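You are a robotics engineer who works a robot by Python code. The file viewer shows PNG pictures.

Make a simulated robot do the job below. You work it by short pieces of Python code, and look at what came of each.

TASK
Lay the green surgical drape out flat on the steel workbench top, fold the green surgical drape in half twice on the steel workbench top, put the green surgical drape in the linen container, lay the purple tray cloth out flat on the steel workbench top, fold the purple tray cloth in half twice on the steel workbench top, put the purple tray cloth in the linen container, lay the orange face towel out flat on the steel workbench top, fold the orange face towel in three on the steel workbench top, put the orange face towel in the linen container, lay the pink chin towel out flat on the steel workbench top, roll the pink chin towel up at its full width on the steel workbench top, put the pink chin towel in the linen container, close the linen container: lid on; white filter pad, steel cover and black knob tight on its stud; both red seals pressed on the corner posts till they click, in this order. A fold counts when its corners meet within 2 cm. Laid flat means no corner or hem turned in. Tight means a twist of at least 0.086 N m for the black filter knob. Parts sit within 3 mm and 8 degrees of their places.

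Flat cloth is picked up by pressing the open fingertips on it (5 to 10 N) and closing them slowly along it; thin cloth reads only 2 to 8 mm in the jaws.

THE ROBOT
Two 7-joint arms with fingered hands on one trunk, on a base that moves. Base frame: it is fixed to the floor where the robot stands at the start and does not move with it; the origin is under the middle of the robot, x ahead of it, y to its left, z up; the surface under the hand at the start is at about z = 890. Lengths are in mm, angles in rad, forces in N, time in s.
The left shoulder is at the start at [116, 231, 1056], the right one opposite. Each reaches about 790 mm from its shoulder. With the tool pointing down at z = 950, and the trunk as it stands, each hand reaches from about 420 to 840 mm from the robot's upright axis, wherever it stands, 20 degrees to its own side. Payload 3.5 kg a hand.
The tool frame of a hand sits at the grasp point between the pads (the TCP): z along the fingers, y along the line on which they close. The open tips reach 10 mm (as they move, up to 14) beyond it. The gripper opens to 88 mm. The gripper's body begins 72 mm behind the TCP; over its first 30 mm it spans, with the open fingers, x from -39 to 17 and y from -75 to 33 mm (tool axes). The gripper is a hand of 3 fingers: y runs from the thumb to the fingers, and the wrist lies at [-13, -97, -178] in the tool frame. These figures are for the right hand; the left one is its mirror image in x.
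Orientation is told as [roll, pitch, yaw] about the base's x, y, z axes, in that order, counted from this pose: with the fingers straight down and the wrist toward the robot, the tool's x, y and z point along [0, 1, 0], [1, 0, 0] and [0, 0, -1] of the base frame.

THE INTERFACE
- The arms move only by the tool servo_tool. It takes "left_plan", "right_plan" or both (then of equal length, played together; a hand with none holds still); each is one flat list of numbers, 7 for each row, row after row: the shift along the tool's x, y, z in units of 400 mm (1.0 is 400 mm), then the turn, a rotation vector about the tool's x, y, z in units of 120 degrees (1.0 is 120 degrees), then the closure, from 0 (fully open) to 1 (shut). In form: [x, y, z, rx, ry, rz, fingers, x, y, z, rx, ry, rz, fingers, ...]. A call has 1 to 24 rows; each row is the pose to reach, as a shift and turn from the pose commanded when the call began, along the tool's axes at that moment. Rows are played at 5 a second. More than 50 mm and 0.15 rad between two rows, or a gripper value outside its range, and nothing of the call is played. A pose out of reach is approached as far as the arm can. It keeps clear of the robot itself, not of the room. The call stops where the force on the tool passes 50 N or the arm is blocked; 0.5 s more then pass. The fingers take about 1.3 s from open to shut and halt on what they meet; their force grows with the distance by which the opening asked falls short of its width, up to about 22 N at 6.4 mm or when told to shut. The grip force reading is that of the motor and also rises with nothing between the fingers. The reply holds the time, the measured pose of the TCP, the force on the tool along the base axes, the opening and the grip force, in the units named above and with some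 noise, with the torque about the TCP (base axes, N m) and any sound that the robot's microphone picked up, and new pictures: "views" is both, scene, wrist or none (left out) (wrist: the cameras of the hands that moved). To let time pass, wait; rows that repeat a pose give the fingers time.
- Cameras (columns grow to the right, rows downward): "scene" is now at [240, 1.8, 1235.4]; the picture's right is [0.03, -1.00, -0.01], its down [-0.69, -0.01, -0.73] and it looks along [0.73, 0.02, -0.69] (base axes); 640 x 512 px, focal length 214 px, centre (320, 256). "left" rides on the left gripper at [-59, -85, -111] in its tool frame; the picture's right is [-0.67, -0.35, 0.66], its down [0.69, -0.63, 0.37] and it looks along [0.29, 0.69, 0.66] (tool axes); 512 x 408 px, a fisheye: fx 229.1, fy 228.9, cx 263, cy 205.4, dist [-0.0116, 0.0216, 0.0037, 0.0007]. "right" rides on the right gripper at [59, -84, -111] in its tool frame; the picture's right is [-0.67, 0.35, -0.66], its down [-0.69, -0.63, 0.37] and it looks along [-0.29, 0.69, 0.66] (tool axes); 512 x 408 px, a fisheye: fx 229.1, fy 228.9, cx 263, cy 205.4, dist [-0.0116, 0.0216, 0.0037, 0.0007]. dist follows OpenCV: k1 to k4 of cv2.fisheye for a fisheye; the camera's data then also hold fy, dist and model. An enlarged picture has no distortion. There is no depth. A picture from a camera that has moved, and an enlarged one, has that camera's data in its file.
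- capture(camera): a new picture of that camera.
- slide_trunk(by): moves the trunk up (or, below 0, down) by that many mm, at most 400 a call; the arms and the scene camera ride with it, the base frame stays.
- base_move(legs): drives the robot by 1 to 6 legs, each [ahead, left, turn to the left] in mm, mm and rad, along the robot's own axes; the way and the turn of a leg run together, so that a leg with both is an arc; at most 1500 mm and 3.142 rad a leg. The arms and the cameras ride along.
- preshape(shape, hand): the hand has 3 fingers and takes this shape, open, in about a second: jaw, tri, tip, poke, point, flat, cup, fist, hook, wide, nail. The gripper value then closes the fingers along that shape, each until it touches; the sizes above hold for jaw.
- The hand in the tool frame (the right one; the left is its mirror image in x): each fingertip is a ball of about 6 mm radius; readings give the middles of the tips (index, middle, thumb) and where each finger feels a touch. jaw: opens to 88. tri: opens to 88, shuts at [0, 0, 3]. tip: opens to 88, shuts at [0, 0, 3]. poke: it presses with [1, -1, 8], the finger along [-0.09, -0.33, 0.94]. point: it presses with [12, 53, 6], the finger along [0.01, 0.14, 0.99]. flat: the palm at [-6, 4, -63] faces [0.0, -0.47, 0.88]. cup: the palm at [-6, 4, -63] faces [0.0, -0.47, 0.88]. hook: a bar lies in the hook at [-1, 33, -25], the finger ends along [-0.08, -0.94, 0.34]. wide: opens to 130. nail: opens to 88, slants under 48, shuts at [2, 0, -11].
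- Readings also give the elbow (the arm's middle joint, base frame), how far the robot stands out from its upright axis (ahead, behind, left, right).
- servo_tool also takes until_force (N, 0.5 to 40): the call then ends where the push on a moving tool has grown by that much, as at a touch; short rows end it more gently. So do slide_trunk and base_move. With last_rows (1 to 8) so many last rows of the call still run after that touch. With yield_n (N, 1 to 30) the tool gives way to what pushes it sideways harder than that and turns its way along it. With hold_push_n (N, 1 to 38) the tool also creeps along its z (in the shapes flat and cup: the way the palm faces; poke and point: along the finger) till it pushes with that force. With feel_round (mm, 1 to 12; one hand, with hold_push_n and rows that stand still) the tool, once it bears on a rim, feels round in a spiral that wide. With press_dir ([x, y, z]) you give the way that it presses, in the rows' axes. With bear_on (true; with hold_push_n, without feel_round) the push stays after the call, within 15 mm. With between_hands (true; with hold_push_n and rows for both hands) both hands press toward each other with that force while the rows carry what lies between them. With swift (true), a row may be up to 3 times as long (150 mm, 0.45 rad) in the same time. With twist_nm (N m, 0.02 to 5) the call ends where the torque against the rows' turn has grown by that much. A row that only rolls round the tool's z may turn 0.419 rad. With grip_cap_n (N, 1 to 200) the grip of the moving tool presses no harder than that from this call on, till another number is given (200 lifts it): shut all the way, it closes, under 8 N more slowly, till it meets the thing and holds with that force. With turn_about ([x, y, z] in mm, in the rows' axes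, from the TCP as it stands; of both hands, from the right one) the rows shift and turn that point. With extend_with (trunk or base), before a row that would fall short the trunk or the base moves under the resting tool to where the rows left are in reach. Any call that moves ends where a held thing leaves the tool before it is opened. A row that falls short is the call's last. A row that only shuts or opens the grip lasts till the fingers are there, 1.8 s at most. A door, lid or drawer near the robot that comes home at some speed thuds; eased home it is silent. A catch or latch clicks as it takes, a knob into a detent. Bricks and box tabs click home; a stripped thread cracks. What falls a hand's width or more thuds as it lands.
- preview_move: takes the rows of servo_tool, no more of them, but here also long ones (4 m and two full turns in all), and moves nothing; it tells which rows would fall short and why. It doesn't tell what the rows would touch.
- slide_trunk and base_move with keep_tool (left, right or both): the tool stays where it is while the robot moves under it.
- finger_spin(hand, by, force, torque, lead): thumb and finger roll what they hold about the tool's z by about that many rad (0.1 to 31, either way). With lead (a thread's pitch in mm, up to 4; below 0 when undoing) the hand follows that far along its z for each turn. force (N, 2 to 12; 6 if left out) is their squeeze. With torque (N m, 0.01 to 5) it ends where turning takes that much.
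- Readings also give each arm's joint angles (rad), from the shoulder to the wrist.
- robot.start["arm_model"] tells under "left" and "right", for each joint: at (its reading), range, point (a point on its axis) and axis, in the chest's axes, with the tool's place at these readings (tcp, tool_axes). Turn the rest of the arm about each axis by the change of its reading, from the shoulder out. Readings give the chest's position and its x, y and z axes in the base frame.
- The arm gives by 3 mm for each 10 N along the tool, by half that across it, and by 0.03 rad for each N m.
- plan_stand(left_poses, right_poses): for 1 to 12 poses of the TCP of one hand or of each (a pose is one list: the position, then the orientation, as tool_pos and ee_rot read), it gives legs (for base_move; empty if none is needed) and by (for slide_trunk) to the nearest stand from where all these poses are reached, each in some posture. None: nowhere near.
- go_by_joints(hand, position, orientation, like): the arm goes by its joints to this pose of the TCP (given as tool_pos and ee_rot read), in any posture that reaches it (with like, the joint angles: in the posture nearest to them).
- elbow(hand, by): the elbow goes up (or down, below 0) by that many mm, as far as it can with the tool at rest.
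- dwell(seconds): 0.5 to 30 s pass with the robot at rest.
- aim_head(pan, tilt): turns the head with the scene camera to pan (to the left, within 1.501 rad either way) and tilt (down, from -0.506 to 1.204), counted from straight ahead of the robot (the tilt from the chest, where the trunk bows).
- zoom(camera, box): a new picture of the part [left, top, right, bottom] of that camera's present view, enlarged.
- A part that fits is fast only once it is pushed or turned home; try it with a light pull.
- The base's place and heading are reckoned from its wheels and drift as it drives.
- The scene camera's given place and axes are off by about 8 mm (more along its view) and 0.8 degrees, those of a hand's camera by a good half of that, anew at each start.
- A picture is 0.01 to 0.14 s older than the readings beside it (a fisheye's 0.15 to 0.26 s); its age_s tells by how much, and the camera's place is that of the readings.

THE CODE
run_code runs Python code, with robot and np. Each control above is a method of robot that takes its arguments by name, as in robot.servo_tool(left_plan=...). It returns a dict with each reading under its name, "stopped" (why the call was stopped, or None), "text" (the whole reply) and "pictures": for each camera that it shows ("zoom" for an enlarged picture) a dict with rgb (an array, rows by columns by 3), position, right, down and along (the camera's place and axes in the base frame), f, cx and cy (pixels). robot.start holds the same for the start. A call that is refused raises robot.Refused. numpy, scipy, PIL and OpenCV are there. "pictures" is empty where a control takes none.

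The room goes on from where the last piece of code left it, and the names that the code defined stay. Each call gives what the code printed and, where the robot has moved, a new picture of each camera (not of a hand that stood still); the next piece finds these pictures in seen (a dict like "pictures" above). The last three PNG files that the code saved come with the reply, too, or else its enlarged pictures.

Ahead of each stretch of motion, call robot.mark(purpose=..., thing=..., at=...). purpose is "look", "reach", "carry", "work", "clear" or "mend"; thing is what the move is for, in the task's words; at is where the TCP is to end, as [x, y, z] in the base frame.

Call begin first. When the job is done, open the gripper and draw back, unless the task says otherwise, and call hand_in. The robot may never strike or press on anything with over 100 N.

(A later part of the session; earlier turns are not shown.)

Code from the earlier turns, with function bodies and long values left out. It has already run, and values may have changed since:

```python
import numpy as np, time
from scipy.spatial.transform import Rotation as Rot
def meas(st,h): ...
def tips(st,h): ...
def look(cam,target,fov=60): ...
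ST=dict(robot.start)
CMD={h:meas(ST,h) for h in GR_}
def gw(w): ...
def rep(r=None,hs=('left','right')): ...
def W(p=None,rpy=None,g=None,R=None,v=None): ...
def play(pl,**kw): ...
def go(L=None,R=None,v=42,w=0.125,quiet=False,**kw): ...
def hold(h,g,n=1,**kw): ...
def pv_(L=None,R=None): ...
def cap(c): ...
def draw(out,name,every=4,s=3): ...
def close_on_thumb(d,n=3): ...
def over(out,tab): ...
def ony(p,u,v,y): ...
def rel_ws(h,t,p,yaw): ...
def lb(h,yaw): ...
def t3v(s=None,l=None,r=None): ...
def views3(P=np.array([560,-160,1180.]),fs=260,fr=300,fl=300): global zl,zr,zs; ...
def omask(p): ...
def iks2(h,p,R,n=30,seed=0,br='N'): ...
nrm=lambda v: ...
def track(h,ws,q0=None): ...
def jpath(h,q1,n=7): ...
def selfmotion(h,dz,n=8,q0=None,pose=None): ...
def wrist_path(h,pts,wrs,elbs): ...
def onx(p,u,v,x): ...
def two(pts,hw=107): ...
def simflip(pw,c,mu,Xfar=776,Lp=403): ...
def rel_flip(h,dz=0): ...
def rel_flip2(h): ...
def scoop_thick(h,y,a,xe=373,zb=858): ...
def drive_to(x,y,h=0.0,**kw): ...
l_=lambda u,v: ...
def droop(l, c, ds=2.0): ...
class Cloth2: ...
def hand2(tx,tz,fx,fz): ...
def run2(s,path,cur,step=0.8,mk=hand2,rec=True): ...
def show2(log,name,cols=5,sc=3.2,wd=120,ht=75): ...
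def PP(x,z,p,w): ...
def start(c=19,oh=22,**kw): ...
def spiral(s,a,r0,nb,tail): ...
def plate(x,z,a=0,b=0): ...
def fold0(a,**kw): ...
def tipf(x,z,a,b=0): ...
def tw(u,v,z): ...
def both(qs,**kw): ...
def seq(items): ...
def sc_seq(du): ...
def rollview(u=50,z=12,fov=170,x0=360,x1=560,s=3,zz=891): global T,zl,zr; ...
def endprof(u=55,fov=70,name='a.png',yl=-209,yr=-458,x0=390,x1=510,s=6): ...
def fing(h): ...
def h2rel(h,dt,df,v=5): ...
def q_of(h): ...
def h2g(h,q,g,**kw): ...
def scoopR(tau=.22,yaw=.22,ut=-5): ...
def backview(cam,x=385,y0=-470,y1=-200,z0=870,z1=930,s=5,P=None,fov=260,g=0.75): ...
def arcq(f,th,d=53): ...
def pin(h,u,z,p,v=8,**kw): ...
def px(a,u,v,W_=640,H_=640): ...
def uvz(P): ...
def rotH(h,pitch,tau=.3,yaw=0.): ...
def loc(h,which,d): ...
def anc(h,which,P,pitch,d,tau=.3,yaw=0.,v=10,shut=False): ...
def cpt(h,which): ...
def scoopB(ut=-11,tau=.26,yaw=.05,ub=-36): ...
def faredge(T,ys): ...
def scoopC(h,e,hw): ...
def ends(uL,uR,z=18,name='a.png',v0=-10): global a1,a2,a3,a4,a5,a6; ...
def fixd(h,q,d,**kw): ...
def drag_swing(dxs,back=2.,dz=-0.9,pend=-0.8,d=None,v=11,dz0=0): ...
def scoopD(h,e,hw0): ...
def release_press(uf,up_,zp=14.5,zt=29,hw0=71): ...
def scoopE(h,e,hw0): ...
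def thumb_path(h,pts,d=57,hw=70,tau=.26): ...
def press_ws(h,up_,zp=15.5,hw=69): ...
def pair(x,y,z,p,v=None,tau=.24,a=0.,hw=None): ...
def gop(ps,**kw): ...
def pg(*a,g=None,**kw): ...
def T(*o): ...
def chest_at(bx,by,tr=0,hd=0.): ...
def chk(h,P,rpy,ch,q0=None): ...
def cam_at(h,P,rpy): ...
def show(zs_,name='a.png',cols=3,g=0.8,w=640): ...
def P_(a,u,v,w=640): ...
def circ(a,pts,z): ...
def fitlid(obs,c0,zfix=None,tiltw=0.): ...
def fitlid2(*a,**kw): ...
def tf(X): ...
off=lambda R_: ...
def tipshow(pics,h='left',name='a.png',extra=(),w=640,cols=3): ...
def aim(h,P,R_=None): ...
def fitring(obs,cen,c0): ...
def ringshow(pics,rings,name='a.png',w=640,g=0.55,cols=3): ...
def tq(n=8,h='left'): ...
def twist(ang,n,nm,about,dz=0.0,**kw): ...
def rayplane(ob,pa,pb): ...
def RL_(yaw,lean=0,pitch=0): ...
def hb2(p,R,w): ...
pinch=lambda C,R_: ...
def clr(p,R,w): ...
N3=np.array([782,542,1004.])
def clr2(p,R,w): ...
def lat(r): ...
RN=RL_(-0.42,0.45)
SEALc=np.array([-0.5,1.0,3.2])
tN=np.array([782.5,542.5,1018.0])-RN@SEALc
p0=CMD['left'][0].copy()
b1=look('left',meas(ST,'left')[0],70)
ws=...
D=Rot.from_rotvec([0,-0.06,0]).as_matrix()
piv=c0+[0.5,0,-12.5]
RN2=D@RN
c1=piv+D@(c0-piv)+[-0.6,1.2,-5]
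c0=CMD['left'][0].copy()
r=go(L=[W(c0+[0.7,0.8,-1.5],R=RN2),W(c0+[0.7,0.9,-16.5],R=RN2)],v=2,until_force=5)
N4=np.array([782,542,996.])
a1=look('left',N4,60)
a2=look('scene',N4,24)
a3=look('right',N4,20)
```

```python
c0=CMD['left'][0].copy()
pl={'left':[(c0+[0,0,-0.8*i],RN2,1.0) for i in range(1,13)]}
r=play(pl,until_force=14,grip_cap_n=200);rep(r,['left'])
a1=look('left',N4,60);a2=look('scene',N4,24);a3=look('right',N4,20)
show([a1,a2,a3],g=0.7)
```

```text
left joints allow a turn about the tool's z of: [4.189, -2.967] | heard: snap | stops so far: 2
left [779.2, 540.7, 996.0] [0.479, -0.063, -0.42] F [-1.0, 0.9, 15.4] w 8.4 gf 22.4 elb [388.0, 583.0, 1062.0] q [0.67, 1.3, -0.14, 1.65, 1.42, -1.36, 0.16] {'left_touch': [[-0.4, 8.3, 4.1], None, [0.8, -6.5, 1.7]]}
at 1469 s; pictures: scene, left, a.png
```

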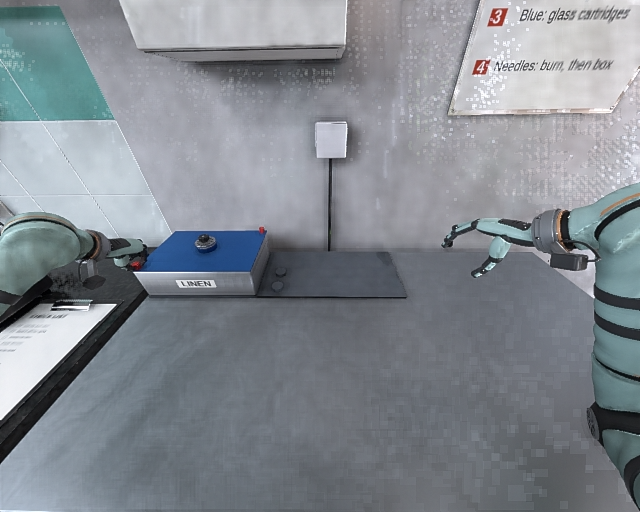

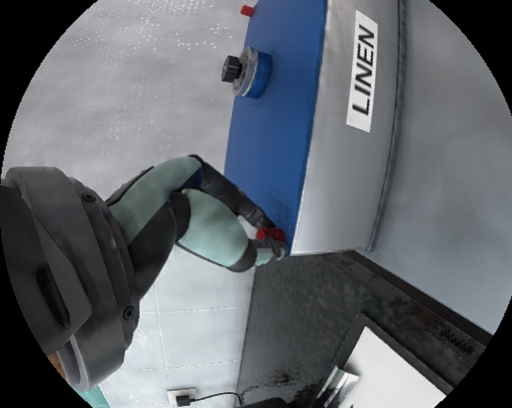

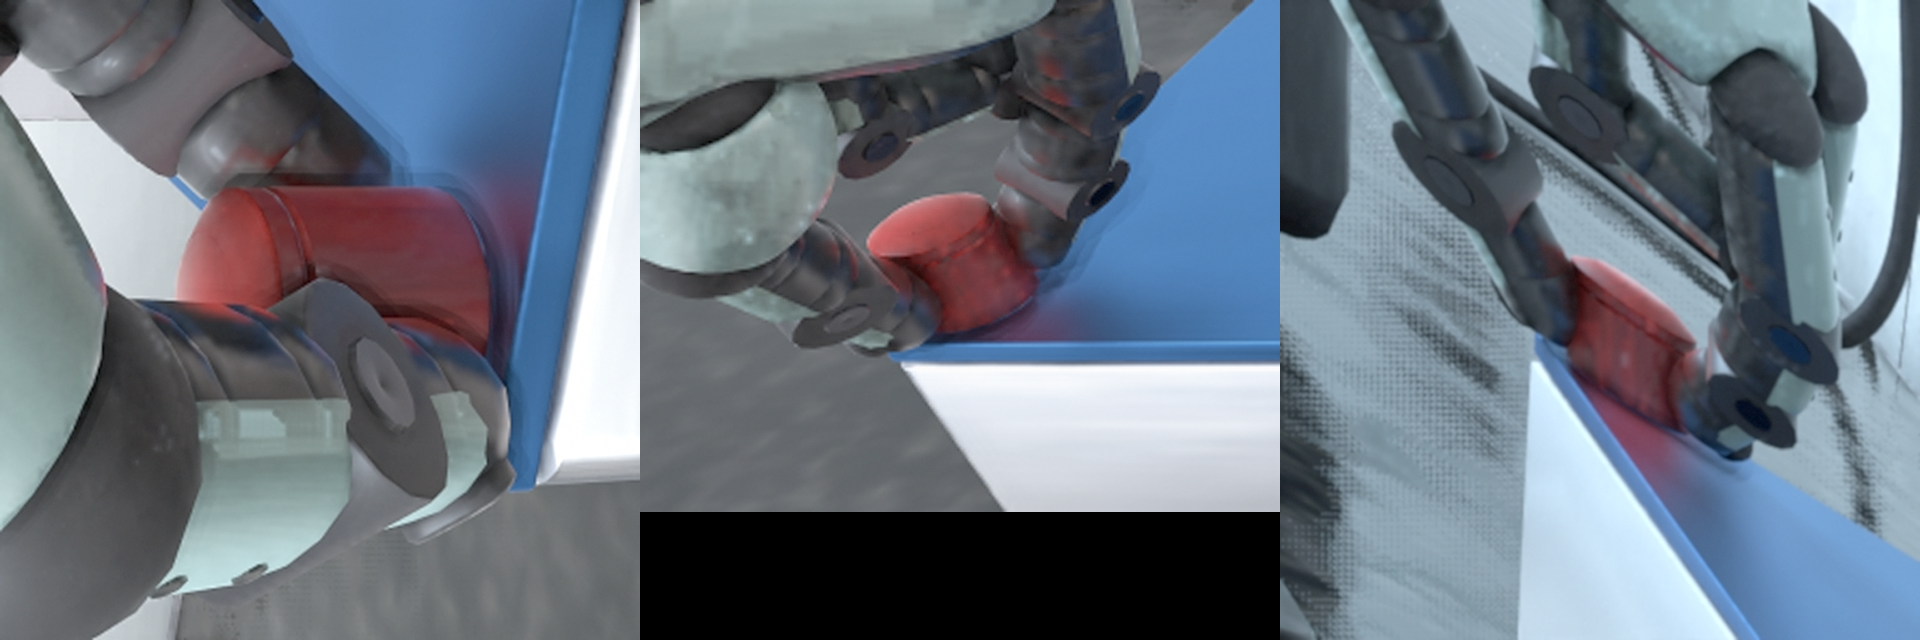

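```python
c1=CMD['left'][0].copy();R1=CMD['left'][1]
pl={'left':[(c1+[0,0,dz],R1,1.0) for dz in (3,6,8,9.5,10.7,11.5,11.5,11.5)]}
r=play(pl);rep(r,['left']);print(r.get('left_mean force'))
a1=look('left',N4,60);a2=look('scene',N4,24);a3=look('right',N4,20)
show([a1,a2,a3],g=0.7)
```

```text
left joints allow a turn about the tool's z of: [4.189, -2.967] | stops so far: 2
left [779.9, 544.0, 999.5] [0.474, -0.054, -0.421] F [0.1, -3.6, -1.7] w 8.3 gf 21.5 elb [389.0, 582.0, 1064.0] q [0.68, 1.31, -0.14, 1.65, 1.44, -1.38, 0.15] {'left_touch': [[-1.6, 8.1, 2.3], None, [-1.6, -7.2, 2.9]]}
[-0.39, -3.04, -2.55]
at 1471 s; pictures: scene, left, a.png
```

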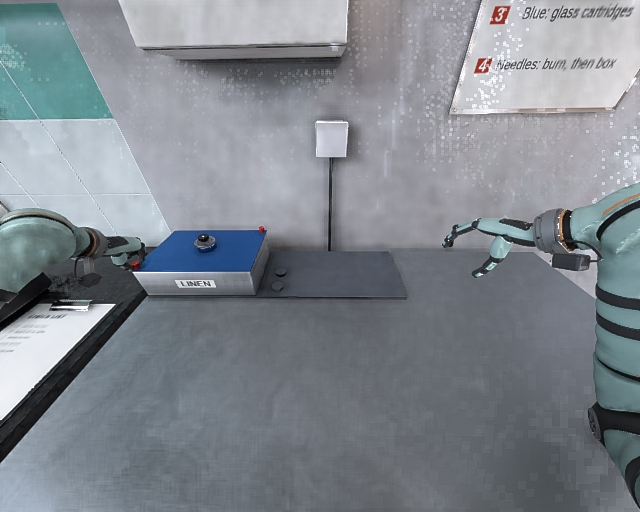

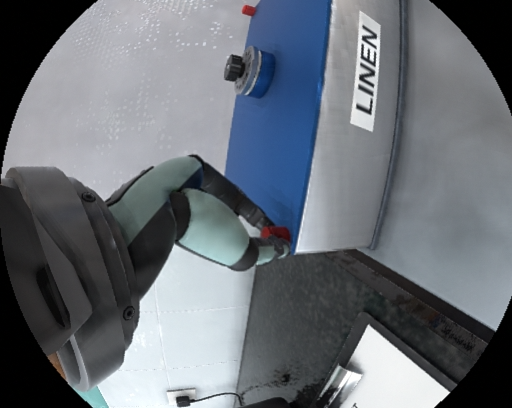

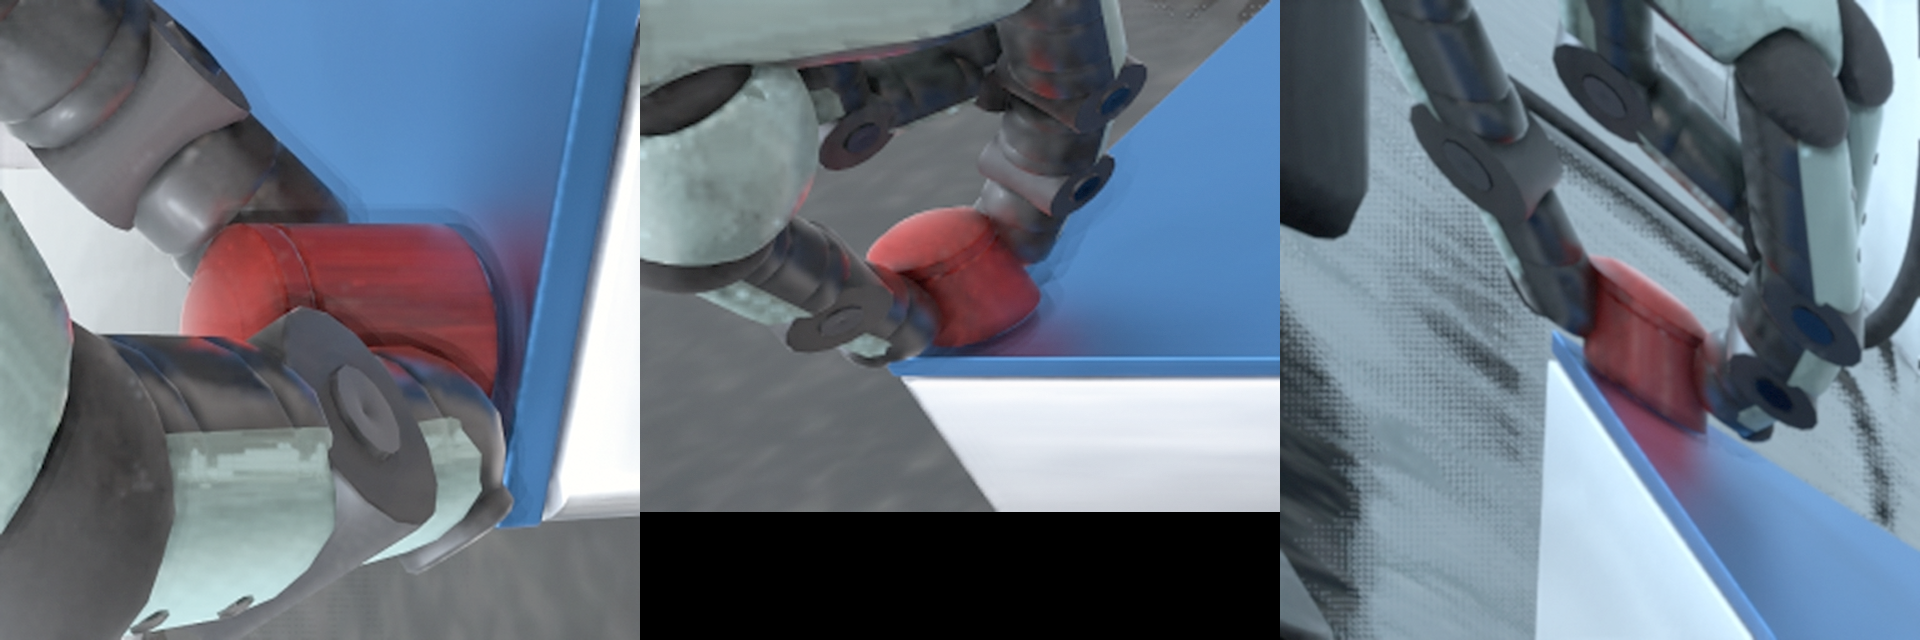

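```python
p0=CMD['left'][0].copy()
ws=[W(p0+[-3,-5,28],v=18),W([735,480,1075],R=RL_(-0.35,0.3),g=0.2),W([700,400,1095],R=RL_(-0.3,0.15),g=0.0)]
print(pv_(L=ws));tr=track('left',ws);print([t[2] for t in tr[::3]],tr[-1])
robot.mark(purpose='clear',thing='red seal',at=[700,400,1095])
r=hold('left',gw(36),2)
r=go(L=ws,v=34)
v1=look('scene',[870,400,980],170);v2=look('right',[850,400,990],130);v3=cap('left')
v4=look('left',[782,543,994],40);v5=look('right',[960,263,994],18);v6=look('right',[782,543,994],16)
show([v1,v2,v3,v4,v5,v6],g=0.75)
```

```text
(True, 10, 'every row is in reach')
[[389.0, 582.0, 1073.0], [391.0, 585.0, 1112.0], [384.0, 586.0, 1147.0], [388.0, 580.0, 1178.0]] ([1.23, 1.59, -0.59, 1.95, 1.96, -1.61, 0.87], np.float64(0.0), [388.0, 580.0, 1178.0])
left joints allow a turn about the tool's z of: [4.189, -2.967] | stops so far: 2
left [780.1, 544.5, 999.7] [0.474, -0.059, -0.421] F [0.9, 0.7, -0.1] w 35.2 gf 0.2 elb [386.0, 580.0, 1065.0] q [0.68, 1.31, -0.14, 1.65, 1.44, -1.38, 0.15] 
left joints allow a turn about the tool's z of: [1.222, -1.396] | stops so far: 2
left [699.5, 401.7, 1091.8] [0.147, 0.007, -0.305] F [0.9, -0.1, 0.6] w 80.8 gf 0.0 elb [402.0, 580.0, 1146.0] q [1.06, 1.49, -0.34, 1.95, 1.97, -1.77, 0.91]
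at 1477 s; pictures: scene, left, a.png
```

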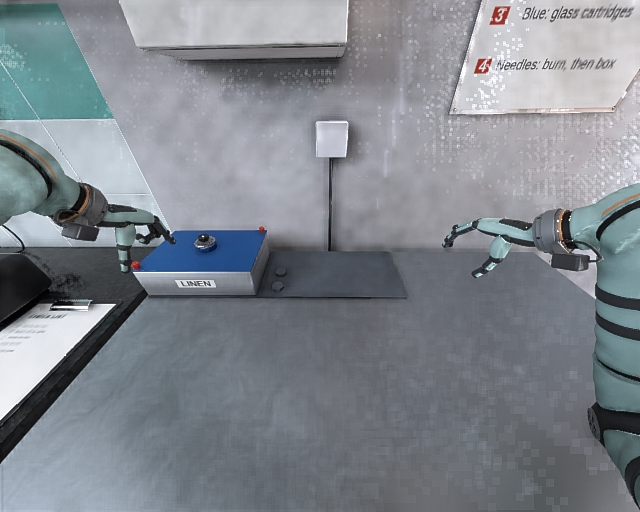

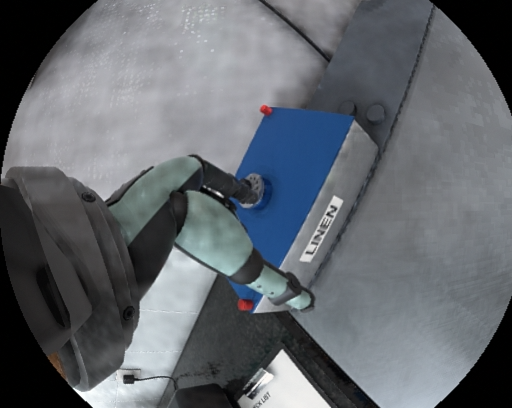

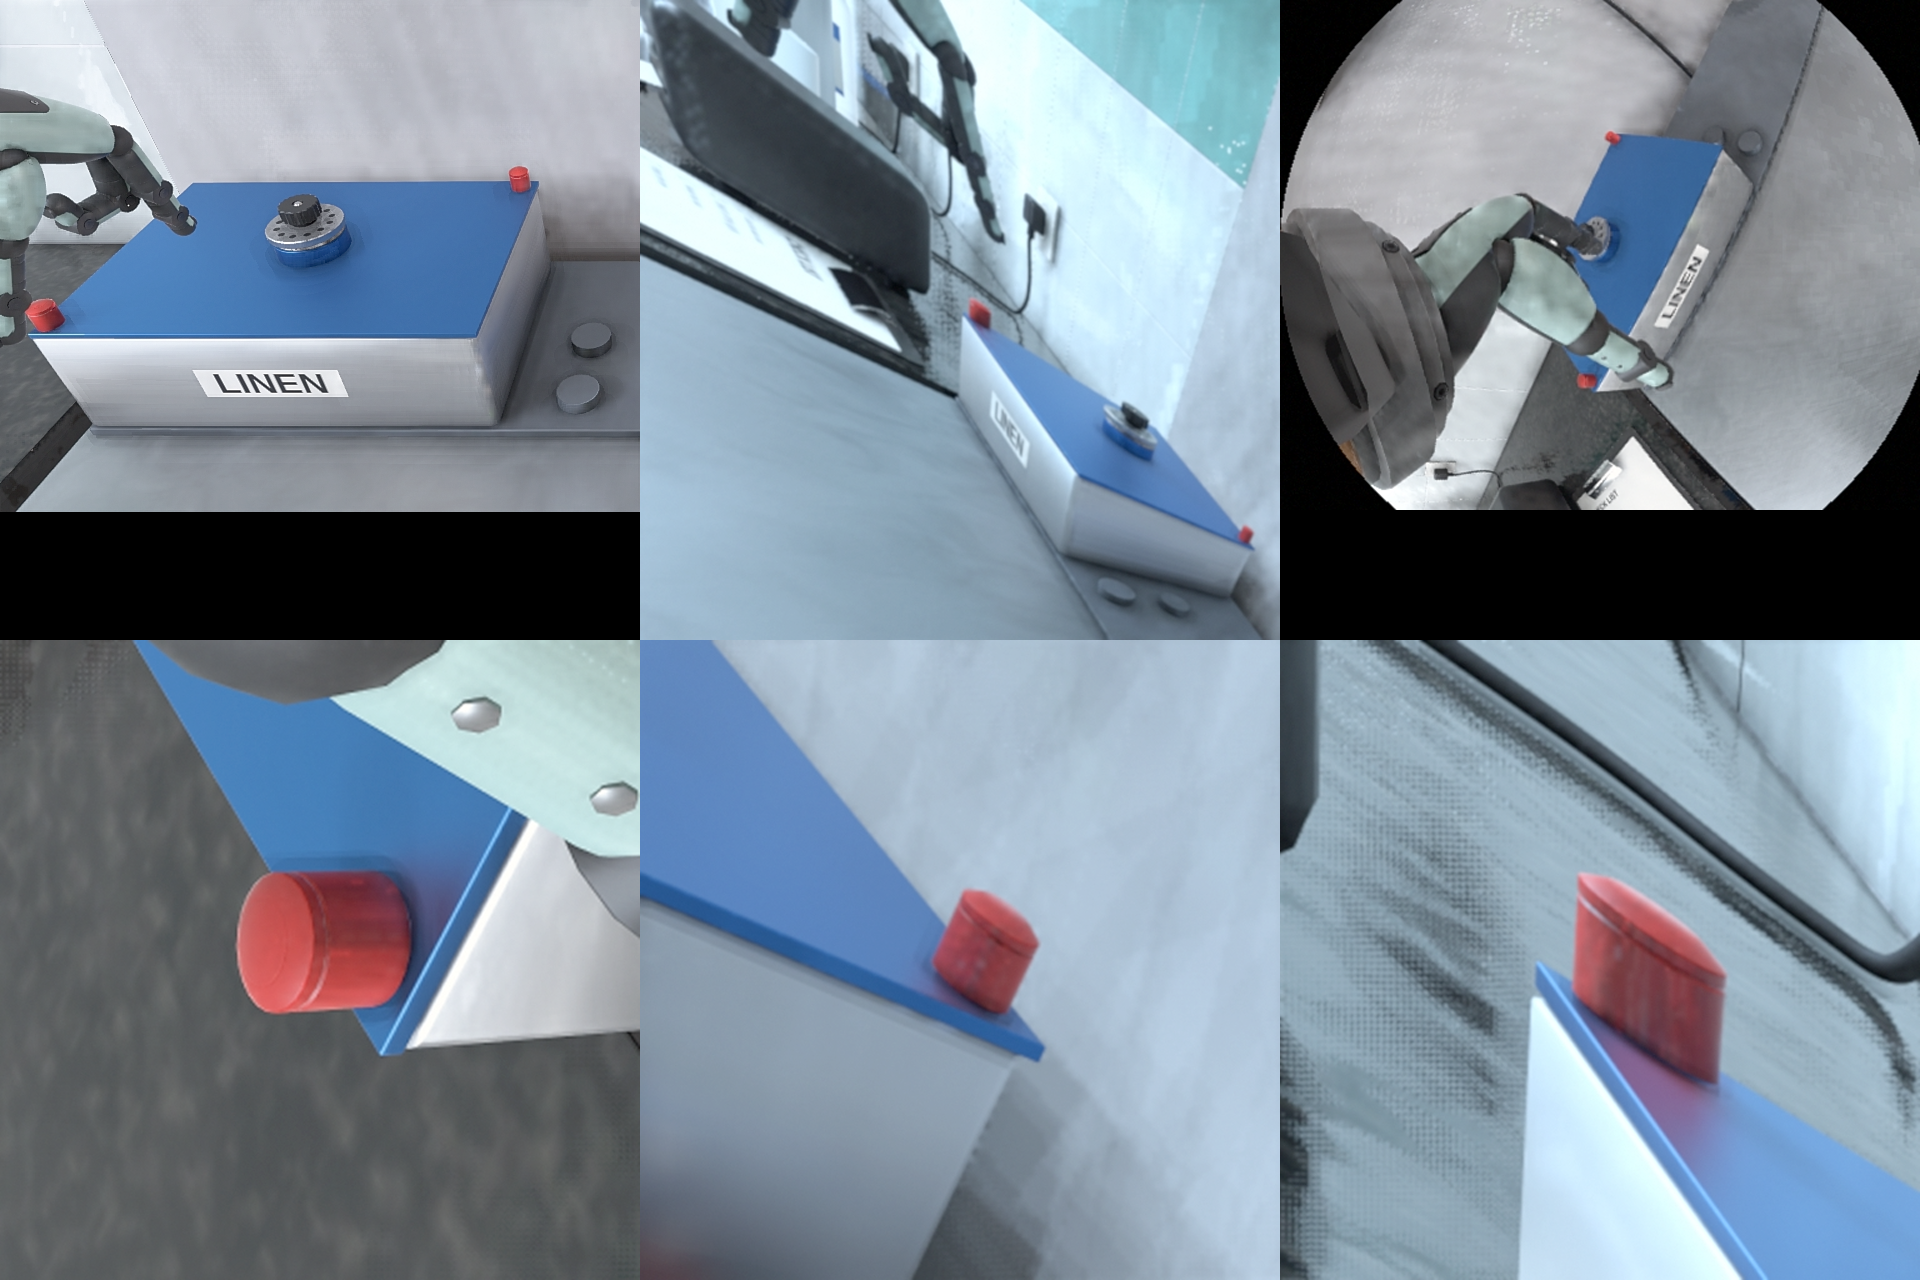

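Request:
hand_in()

```text
Handed in.
```

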